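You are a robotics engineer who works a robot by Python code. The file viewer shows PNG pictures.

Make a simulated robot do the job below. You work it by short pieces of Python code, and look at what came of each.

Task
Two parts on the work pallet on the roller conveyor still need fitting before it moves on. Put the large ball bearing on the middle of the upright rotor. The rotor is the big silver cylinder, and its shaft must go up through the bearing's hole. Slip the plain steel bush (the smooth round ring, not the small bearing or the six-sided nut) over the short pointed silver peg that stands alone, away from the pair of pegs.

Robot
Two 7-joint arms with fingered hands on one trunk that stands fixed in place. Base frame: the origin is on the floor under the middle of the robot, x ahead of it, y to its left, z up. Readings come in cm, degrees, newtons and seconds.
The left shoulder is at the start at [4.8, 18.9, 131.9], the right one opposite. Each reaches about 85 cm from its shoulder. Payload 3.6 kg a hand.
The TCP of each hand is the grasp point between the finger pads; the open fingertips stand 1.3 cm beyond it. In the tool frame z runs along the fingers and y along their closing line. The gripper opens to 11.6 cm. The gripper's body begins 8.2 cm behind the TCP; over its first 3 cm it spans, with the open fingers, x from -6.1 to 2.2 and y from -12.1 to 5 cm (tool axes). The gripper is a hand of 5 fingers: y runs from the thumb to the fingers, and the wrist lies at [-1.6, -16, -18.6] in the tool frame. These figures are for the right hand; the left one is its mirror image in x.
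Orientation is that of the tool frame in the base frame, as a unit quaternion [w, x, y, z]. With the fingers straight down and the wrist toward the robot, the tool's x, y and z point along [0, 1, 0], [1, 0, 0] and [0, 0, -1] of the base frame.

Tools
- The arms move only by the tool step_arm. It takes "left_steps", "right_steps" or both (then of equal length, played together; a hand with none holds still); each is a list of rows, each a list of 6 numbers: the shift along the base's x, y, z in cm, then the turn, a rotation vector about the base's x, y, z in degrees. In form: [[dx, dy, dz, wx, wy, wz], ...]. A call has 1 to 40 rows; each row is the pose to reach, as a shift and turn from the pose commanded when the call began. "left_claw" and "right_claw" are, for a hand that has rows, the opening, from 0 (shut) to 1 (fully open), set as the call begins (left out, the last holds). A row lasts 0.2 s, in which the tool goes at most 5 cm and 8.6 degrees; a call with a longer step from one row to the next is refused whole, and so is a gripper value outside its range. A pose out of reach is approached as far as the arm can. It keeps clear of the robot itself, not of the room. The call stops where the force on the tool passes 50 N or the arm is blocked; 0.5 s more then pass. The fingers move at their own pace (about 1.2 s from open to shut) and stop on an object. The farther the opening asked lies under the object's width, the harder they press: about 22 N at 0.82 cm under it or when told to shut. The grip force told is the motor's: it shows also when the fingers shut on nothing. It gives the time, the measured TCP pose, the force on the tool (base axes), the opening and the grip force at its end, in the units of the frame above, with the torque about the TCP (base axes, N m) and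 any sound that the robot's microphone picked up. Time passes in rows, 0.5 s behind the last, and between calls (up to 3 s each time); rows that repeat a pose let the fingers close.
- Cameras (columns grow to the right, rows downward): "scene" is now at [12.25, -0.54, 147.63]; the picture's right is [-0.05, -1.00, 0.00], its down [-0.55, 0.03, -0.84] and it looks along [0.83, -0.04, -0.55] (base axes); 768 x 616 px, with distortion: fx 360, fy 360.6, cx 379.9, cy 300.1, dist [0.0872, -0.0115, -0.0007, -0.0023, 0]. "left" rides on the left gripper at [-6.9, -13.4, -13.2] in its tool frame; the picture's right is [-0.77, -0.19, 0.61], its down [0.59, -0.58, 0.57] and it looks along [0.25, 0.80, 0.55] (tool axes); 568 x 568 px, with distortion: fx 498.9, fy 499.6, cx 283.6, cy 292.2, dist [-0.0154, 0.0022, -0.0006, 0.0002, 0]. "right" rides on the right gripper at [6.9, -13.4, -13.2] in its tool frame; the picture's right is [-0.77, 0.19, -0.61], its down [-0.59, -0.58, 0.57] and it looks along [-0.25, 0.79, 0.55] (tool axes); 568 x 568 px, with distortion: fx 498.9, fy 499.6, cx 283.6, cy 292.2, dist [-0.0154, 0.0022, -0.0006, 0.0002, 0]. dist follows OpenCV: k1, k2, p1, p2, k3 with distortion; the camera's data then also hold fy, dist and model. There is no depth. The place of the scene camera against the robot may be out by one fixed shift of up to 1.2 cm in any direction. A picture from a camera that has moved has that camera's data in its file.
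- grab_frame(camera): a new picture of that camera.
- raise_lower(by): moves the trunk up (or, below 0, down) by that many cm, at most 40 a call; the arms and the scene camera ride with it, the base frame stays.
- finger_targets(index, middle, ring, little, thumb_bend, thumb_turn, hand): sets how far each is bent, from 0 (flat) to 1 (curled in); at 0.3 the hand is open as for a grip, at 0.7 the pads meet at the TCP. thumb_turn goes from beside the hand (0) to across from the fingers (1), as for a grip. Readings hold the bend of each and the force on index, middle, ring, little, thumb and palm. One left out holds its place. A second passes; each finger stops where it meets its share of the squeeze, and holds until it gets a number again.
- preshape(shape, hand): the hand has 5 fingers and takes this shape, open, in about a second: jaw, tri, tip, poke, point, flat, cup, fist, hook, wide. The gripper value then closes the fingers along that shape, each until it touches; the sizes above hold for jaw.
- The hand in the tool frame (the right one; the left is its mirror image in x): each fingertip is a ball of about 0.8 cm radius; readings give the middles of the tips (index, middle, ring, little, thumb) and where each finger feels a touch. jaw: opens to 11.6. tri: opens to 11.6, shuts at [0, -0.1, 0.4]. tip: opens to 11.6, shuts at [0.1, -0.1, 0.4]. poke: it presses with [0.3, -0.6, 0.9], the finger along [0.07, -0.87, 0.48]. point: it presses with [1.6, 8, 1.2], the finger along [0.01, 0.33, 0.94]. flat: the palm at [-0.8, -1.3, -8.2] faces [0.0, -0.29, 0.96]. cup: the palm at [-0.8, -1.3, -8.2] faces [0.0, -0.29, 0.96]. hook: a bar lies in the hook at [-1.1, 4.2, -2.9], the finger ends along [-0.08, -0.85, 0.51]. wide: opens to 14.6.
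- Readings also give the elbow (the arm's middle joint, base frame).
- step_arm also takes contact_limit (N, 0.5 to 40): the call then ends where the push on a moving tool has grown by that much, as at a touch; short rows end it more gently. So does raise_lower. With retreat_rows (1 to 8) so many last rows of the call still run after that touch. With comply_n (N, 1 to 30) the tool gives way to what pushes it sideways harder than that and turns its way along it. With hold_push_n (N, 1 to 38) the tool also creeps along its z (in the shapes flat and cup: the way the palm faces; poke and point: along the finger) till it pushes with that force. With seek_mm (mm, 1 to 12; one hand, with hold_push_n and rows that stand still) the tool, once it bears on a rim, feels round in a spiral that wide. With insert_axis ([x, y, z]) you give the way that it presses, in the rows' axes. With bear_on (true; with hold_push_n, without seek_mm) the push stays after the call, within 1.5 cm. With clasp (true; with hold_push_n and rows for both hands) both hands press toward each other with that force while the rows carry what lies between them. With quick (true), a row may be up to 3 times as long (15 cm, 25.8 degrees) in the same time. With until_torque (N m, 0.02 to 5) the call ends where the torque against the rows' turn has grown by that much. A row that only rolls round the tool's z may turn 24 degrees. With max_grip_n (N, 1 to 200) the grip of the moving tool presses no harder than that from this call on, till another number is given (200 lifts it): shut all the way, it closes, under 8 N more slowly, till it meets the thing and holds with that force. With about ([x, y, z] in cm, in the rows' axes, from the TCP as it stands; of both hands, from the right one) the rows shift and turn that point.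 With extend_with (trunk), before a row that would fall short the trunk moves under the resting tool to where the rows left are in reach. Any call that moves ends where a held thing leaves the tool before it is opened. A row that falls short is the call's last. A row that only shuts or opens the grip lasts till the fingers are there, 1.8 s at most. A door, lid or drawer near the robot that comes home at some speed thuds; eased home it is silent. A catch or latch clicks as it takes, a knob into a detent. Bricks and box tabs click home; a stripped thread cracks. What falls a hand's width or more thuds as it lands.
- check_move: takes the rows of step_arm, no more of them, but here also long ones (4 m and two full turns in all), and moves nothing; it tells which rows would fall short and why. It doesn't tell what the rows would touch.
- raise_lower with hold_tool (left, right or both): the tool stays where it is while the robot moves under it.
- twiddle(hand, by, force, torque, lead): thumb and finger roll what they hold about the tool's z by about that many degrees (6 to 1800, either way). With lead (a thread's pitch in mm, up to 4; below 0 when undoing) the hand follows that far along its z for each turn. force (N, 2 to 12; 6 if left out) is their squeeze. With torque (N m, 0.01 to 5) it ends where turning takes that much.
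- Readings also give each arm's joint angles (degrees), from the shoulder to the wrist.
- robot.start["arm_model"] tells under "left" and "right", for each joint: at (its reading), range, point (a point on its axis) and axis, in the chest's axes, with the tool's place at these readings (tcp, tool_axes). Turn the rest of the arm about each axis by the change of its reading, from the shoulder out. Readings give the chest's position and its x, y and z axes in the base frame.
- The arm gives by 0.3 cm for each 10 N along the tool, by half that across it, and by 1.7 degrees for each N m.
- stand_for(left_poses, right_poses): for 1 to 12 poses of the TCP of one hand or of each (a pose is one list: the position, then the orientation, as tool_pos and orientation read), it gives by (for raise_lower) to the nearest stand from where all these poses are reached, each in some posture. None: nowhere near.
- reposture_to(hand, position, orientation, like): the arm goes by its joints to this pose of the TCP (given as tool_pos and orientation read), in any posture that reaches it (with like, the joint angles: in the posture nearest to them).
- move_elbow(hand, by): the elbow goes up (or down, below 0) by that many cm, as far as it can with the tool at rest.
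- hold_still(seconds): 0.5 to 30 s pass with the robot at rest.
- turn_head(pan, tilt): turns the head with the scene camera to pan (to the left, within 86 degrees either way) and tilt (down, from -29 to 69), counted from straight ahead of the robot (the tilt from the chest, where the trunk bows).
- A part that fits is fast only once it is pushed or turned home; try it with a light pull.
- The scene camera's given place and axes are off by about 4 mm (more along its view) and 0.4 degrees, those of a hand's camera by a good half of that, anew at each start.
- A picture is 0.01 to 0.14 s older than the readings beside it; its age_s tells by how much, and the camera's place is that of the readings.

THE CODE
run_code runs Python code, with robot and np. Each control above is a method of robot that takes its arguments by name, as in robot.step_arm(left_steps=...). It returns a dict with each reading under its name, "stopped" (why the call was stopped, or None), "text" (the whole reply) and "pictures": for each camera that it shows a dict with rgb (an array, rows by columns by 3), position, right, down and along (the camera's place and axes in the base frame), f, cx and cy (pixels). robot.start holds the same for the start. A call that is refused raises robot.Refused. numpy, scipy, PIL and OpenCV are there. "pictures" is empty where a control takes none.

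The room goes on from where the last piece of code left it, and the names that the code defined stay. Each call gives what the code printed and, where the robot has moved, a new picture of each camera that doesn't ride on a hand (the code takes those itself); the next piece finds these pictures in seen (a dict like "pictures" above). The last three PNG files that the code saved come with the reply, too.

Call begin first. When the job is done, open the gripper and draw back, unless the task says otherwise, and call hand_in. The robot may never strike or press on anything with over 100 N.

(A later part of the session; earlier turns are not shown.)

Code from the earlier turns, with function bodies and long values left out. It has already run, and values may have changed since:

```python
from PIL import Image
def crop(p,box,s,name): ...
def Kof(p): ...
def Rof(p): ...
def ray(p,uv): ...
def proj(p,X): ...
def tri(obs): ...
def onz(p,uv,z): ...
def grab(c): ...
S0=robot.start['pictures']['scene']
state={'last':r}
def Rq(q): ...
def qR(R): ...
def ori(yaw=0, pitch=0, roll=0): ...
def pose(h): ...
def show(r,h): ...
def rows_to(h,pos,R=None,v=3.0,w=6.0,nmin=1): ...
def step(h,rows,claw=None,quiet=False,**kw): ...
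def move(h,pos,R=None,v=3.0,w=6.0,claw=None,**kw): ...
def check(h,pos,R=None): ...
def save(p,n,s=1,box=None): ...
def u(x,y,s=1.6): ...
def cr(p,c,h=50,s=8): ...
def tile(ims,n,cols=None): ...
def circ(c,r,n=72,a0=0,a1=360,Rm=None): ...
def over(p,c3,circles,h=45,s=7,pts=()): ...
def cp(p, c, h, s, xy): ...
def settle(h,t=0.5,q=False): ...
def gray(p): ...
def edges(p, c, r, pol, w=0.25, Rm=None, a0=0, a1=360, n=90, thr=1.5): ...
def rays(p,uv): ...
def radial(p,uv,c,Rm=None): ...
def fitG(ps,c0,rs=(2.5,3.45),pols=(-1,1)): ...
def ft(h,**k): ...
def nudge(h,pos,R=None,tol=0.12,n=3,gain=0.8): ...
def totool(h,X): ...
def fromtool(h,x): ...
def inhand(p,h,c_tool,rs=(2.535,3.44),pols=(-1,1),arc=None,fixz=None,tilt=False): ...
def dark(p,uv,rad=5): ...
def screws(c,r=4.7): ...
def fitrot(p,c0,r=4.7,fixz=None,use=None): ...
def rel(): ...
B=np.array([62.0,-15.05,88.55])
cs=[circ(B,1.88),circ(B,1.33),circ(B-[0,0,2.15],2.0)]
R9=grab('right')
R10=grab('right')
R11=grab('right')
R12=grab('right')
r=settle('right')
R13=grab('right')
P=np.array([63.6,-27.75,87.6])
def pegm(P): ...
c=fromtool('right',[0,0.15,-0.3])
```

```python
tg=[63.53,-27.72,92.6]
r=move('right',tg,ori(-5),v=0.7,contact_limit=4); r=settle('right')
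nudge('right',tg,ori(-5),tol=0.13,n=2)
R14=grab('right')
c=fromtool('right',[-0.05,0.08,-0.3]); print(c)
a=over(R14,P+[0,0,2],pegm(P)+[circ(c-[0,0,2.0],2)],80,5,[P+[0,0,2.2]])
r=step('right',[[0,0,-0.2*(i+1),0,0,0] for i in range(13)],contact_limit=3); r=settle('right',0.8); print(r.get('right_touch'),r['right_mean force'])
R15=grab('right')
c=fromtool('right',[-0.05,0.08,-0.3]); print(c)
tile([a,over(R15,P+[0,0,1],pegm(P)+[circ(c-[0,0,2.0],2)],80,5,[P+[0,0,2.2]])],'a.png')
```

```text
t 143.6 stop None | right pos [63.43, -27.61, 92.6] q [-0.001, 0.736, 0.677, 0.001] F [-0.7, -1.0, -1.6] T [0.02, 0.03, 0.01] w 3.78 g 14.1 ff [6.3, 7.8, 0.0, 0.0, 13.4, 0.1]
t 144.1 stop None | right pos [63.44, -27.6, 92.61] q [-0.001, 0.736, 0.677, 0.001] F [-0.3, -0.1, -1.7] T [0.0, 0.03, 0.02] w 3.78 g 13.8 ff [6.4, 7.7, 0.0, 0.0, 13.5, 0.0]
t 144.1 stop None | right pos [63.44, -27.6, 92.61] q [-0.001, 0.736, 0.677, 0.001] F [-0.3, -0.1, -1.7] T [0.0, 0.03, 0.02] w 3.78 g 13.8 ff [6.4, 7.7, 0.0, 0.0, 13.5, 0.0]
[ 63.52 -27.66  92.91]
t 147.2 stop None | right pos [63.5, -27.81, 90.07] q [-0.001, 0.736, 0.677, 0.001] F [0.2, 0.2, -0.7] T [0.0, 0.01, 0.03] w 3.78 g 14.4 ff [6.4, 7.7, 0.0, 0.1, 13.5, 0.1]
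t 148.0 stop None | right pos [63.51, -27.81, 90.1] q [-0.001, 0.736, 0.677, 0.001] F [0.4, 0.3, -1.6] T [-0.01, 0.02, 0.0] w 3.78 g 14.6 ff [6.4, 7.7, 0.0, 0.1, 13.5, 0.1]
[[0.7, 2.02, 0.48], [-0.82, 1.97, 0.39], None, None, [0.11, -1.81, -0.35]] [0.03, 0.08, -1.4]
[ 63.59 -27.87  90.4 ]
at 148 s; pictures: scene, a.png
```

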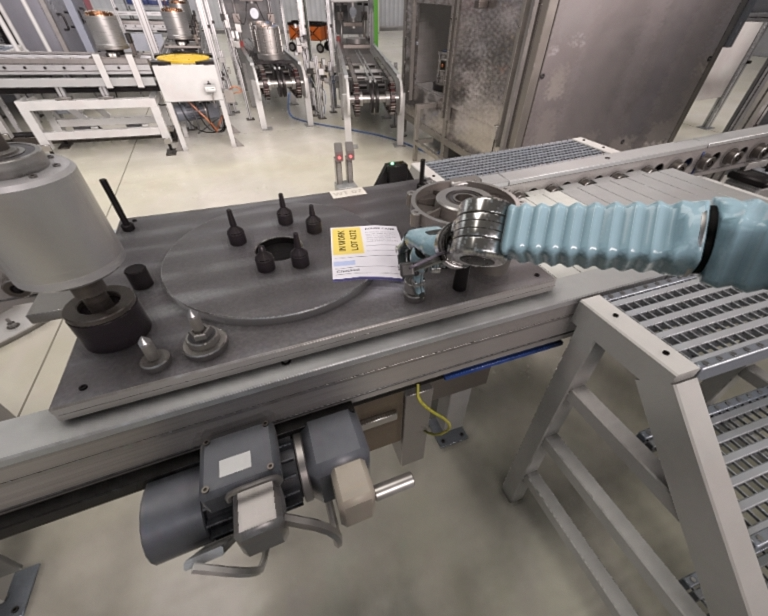

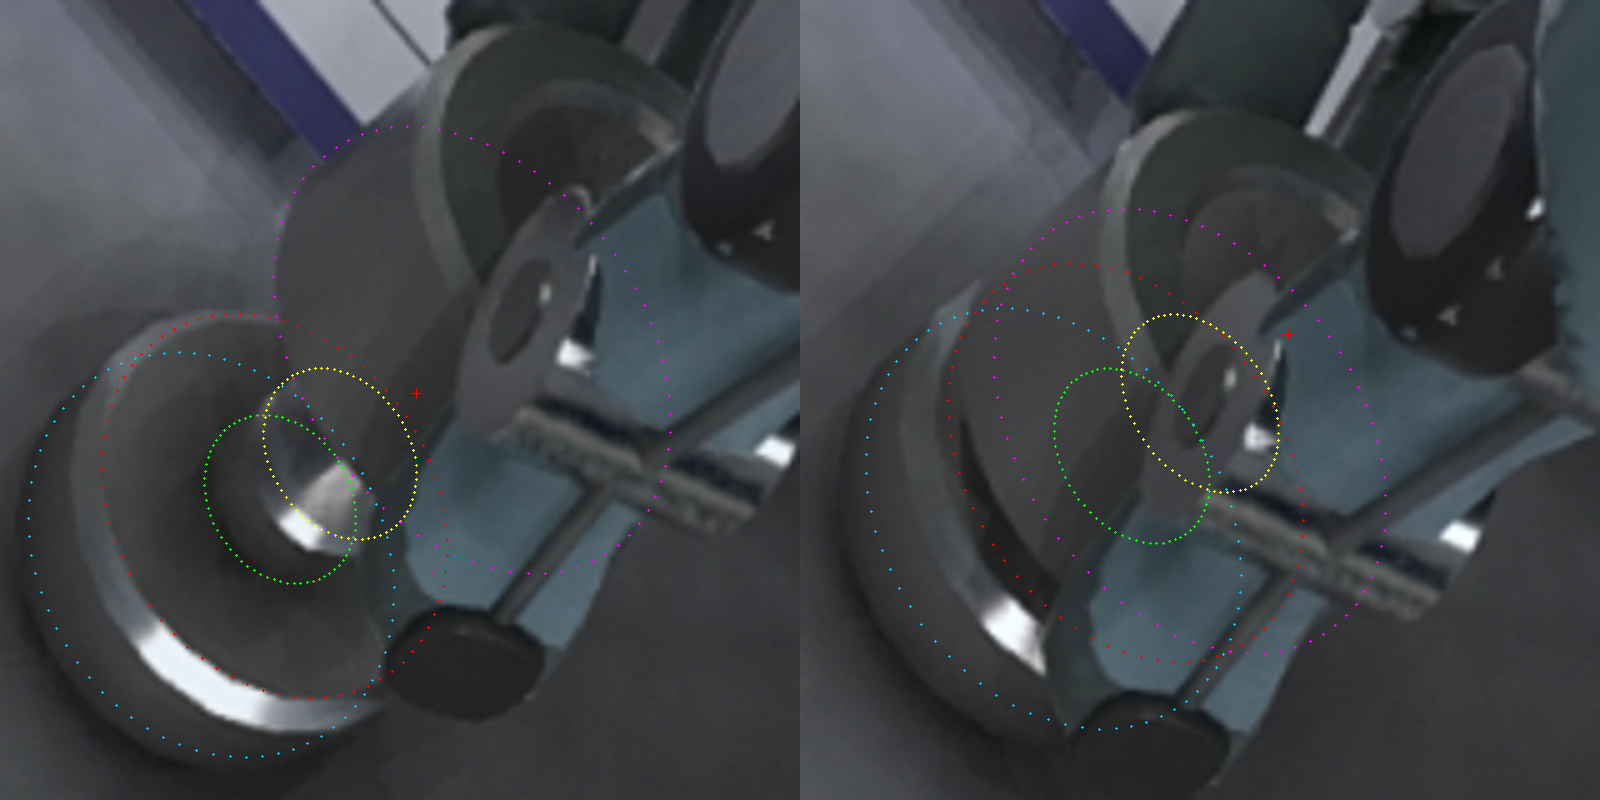

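```python
r=step('right',[[0,0.02*min(i+1,4),-0.1*(i+1),0,0,0] for i in range(14)],contact_limit=3); r=settle('right',1.0); print(r.get('right_touch'),r['right_mean force'])
R16=grab('right'); tile([cr(R16,(250,410),80,5)],'a.png')
```

```text
t 149.8 stop stopped in row 7 (right hand): the force on the tool changed by as much as was asked; the commanded pose now lies on the row's line, as far along as the tool got | right pos [63.55, -27.61, 89.78] q [-0.001, 0.736, 0.677, 0.001] F [-0.8, 0.1, 0.1] T [-0.02, -0.03, -0.01] w 3.78 g 13.6 ff [6.6, 7.5, 0.0, 0.0, 13.8, 0.0]
t 150.8 stop None | right pos [63.38, -27.52, 89.87] q [0.0, 0.736, 0.677, 0.001] F [0.6, 0.5, 0.4] T [0.0, -0.03, -0.01] w 3.69 g 13.9 ff [6.0, 5.6, 0.0, 0.0, 12.1, 0.0]
[[0.78, 1.95, 0.53], [-0.84, 1.98, 0.36], None, None, [0.21, -1.84, -0.4]] [0.33, 0.24, 0.61]
at 151 s; pictures: scene, a.png
```

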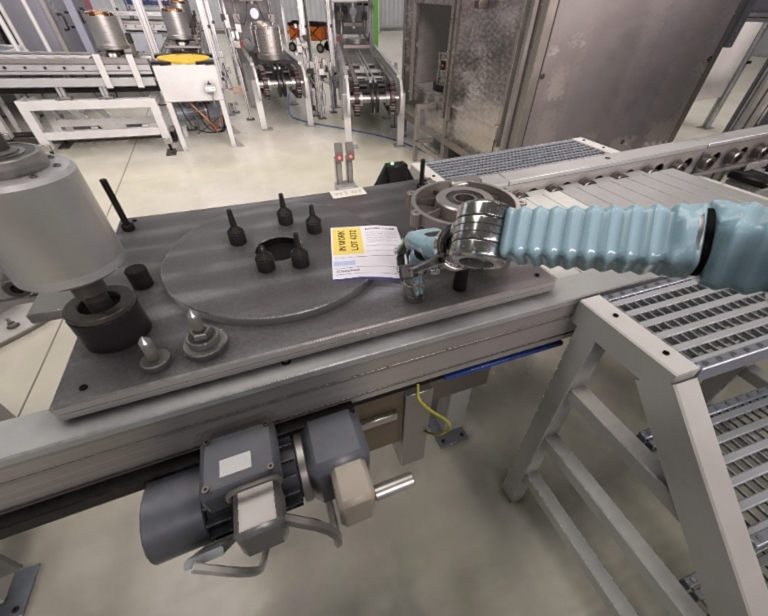

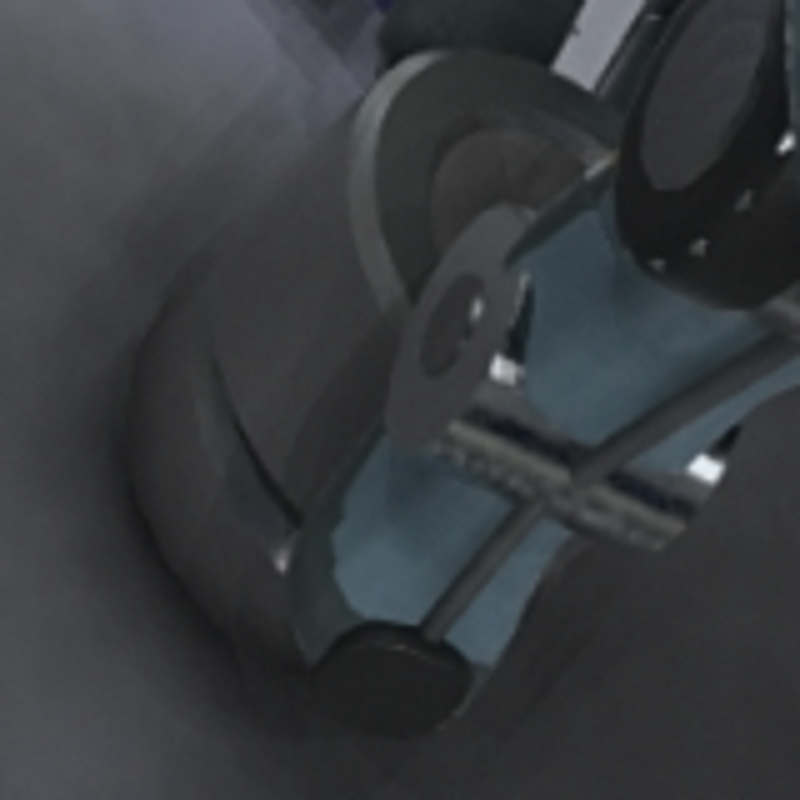

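```python
r=step('right',[[0]*6]*5,claw=0.5); r=settle('right',0.5)
if r['right_gripper_width']>5:
    r=step('right',[[0,0,z,0,0,0] for z in (0.4,1,2,3,4.5,6,7.5,9)],contact_limit=5)
    r=move('right',[57,-29,103],ori(0,10),v=2); r=settle('right')
    R17=grab('right'); save(R17,'r.png',1.6)
    r=move('right',[60,-32,110],ori(0,22),v=2); r=settle('right')
    R18=grab('right')
    Bt=P+[0,0,2.05]
    m=[circ(Bt,1.88),circ(Bt,1.33),circ(P-[0,0,1.1],1.95)]
    tile([over(p,P+[0,0,1],m,45,8,[P+[0,0,2.2]]) for p in (R17,R18)],'a.png')
```

```text
t 152.7 stop None | right pos [63.38, -27.54, 89.83] q [-0.001, 0.736, 0.677, 0.001] F [-0.1, 0.8, 0.0] T [0.02, 0.01, 0.02] w 5.93 g 0.0 ff [0.0, 0.1, 0.0, 0.0, 0.1, 0.1]
t 153.2 stop None | right pos [63.38, -27.54, 89.82] q [-0.001, 0.736, 0.677, 0.001] F [0.2, -0.2, -0.1] T [-0.02, -0.02, -0.02] w 5.93 g 0.0 ff [0.0, 0.0, 0.0, 0.1, 0.0, 0.0]
t 157.2 stop None | right pos [63.33, -27.47, 98.53] q [0.0, 0.736, 0.677, 0.0] F [0.4, 0.5, -0.2] T [0.0, 0.03, 0.01] w 5.93 g 0.0 ff [0.0, 0.0, 0.0, 0.0, 0.0, 0.1]
t 158.5 stop None | right pos [57.1, -28.97, 102.9] q [-0.062, 0.704, 0.705, -0.06] F [-0.4, -0.2, -0.9] T [-0.02, 0.02, -0.01] w 5.93 g 0.0 ff [0.0, 0.0, 0.0, 0.0, 0.0, 0.0]
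t 159.0 stop None | right pos [57.11, -28.98, 102.92] q [-0.062, 0.704, 0.705, -0.06] F [0.6, 0.5, 0.4] T [0.02, 0.0, 0.02] w 5.93 g 0.0 ff [0.0, 0.0, 0.1, 0.0, 0.0, 0.0]
t 160.5 stop None | right pos [60.08, -32.17, 110.21] q [-0.134, 0.695, 0.693, -0.136] F [-0.2, 0.0, 0.4] T [-0.01, 0.01, 0.05] w 5.93 g 0.1 ff [0.0, 0.0, 0.1, 0.1, 0.1, 0.0]
t 161.0 stop None | right pos [60.14, -32.05, 110.38] q [-0.134, 0.695, 0.694, -0.134] F [-0.6, -0.4, -0.9] T [0.03, 0.01, 0.01] w 5.93 g 0.1 ff [0.0, 0.1, 0.0, 0.0, 0.1, 0.1]
at 161 s; pictures: scene, r.png, a.png
```

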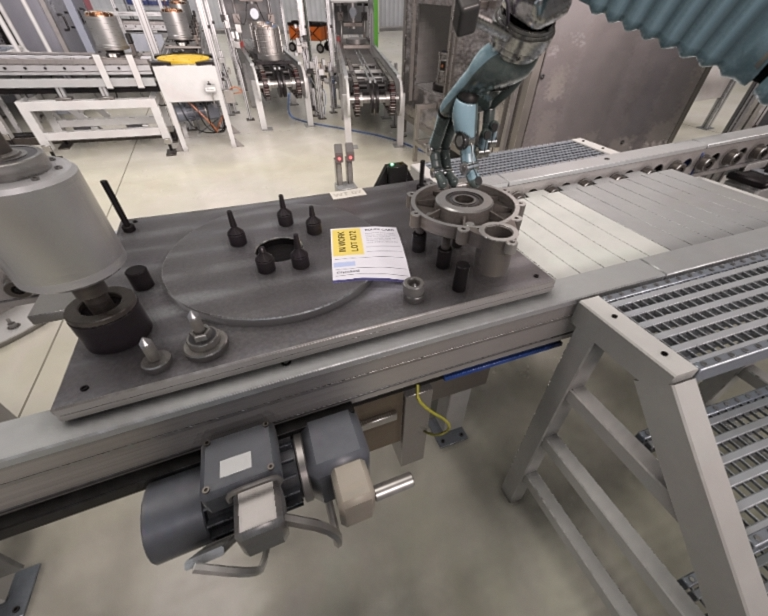

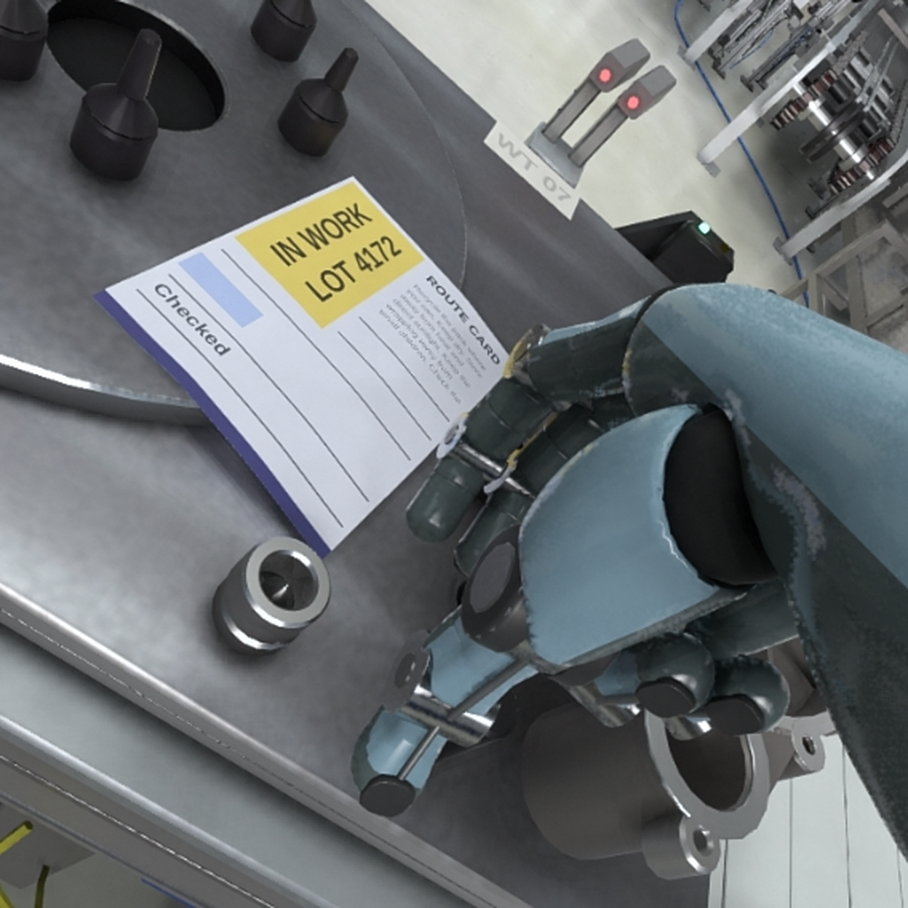

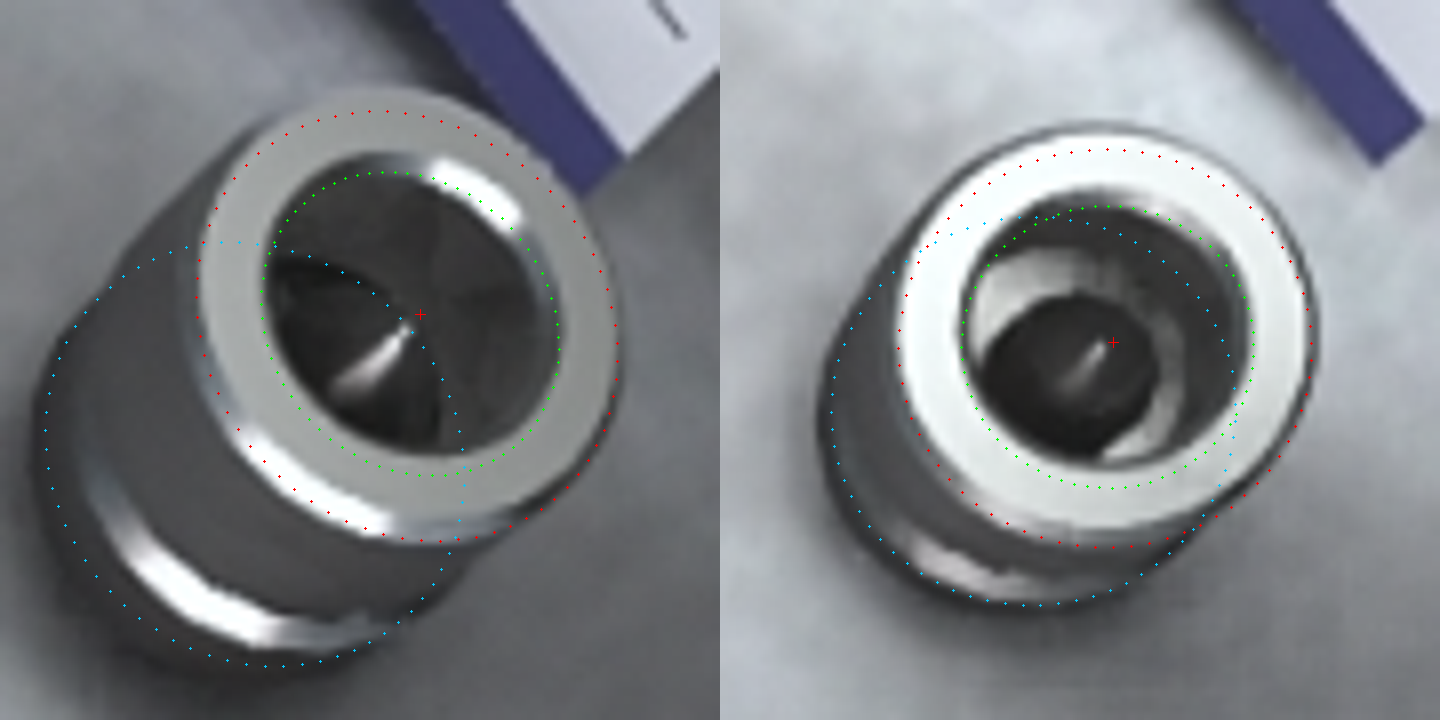

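```python
r=move('right',[50,-32,120],ori(0,5),v=2.5,claw=1.0)
r=robot.preshape(shape='jaw',hand='right'); state['last']=r
r=robot.raise_lower(by=15); state['last']=r
state['last']=robot.turn_head(pan=-3,tilt=33.3)
r=settle('right',2.0); show(r,'left')
Sf=robot.grab_frame(camera='scene')['pictures']['scene']
tile([Image.fromarray(p['rgb']).crop((190,230,660,460)).resize((1410,690),Image.LANCZOS) for p in (S0,Sf)],'a.png',1)
save(grab('left'),'l.png',1.6)
```

```text
t 162.6 stop None | right pos [49.72, -32.17, 119.88] q [-0.032, 0.706, 0.707, -0.032] F [0.1, 0.0, 0.2] T [-0.02, 0.0, 0.01] w 11.41 g 0.0 ff [0.0, 0.1, 0.0, 0.1, 0.1, 0.1]
t 169.1 stop None | right pos [49.79, -32.12, 134.93] q [-0.029, 0.705, 0.708, -0.03] F [0.1, 0.4, 0.5] T [-0.01, 0.01, 0.02] w 11.56 g 0.0 ff [0.0, 0.0, 0.1, 0.0, 0.0, 0.1]
t 169.1 stop None | left pos [52.15, 27.89, 142.03] q [0.002, 0.708, 0.706, 0.002] F [0.2, 0.0, -0.1] T [-0.01, 0.02, 0.01] w 11.59 g 0.0 ff [0.0, 0.0, 0.0, 0.0, 0.0, 0.0]
at 169 s; pictures: scene, a.png, l.png
```

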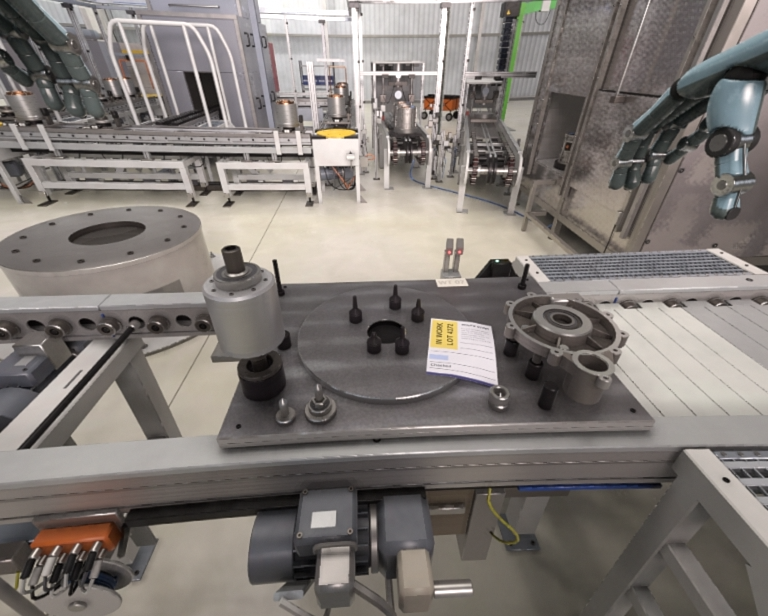

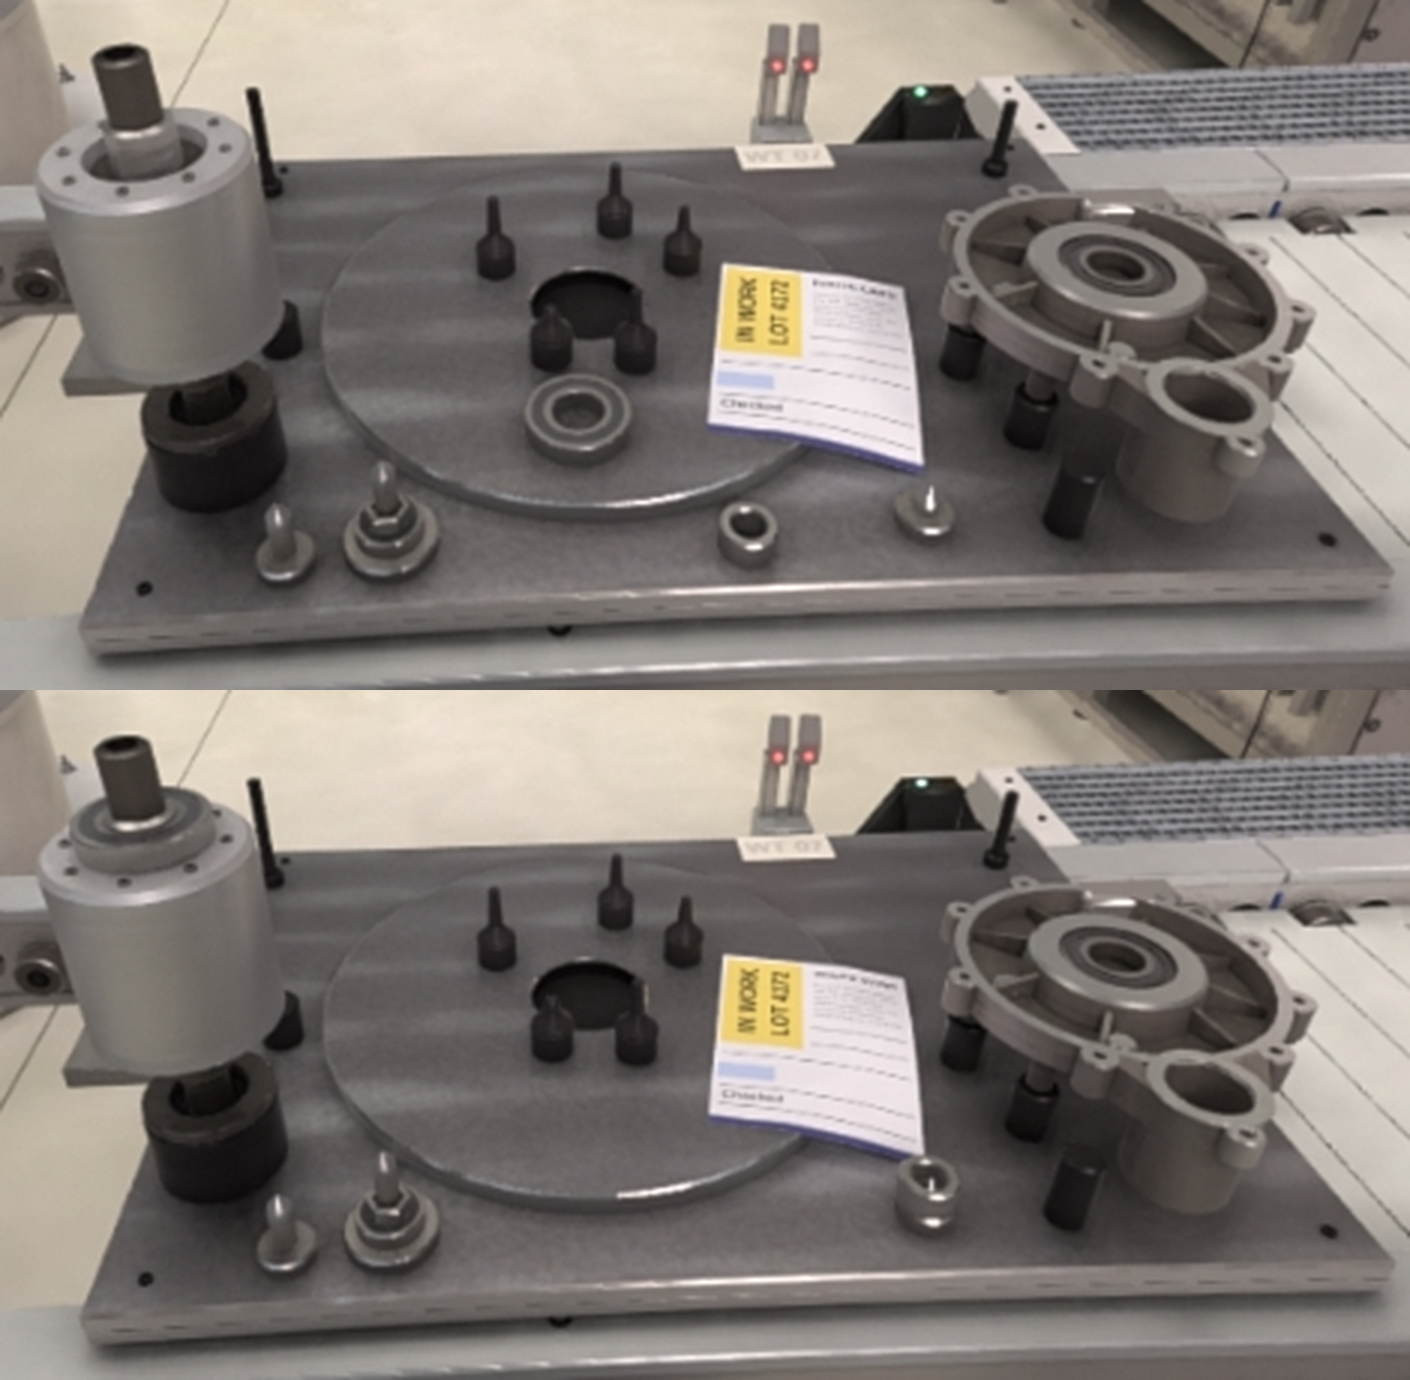

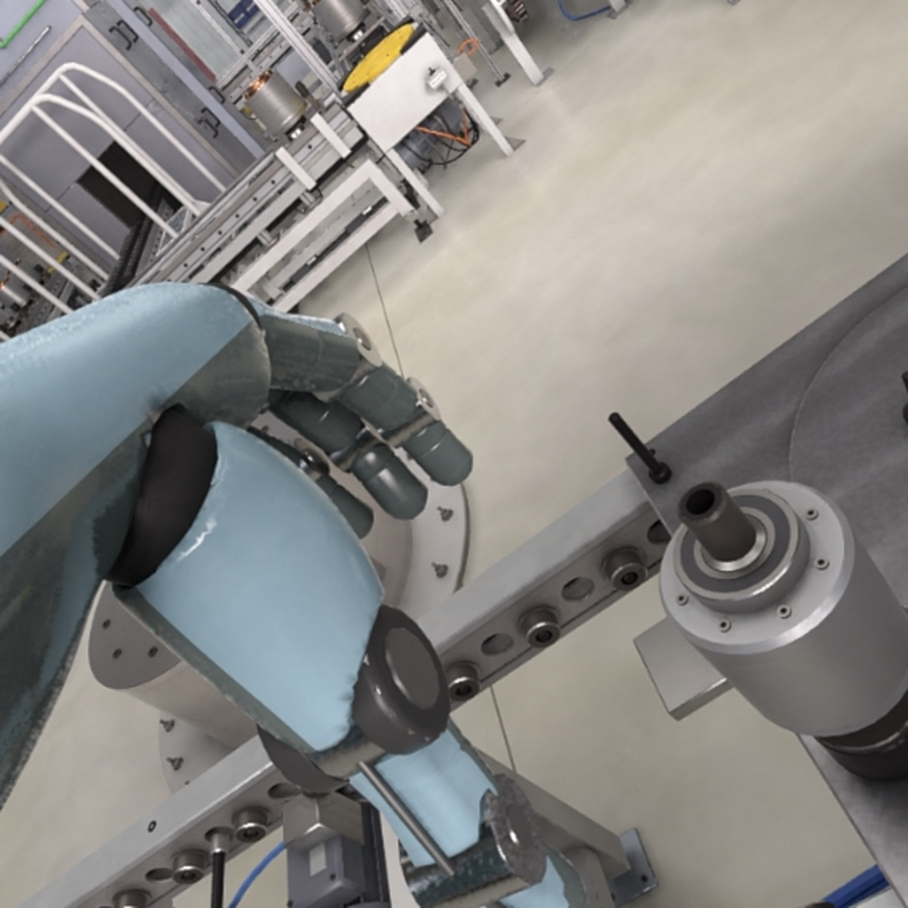

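Request:
hand_in()

```text
Handed in.
```

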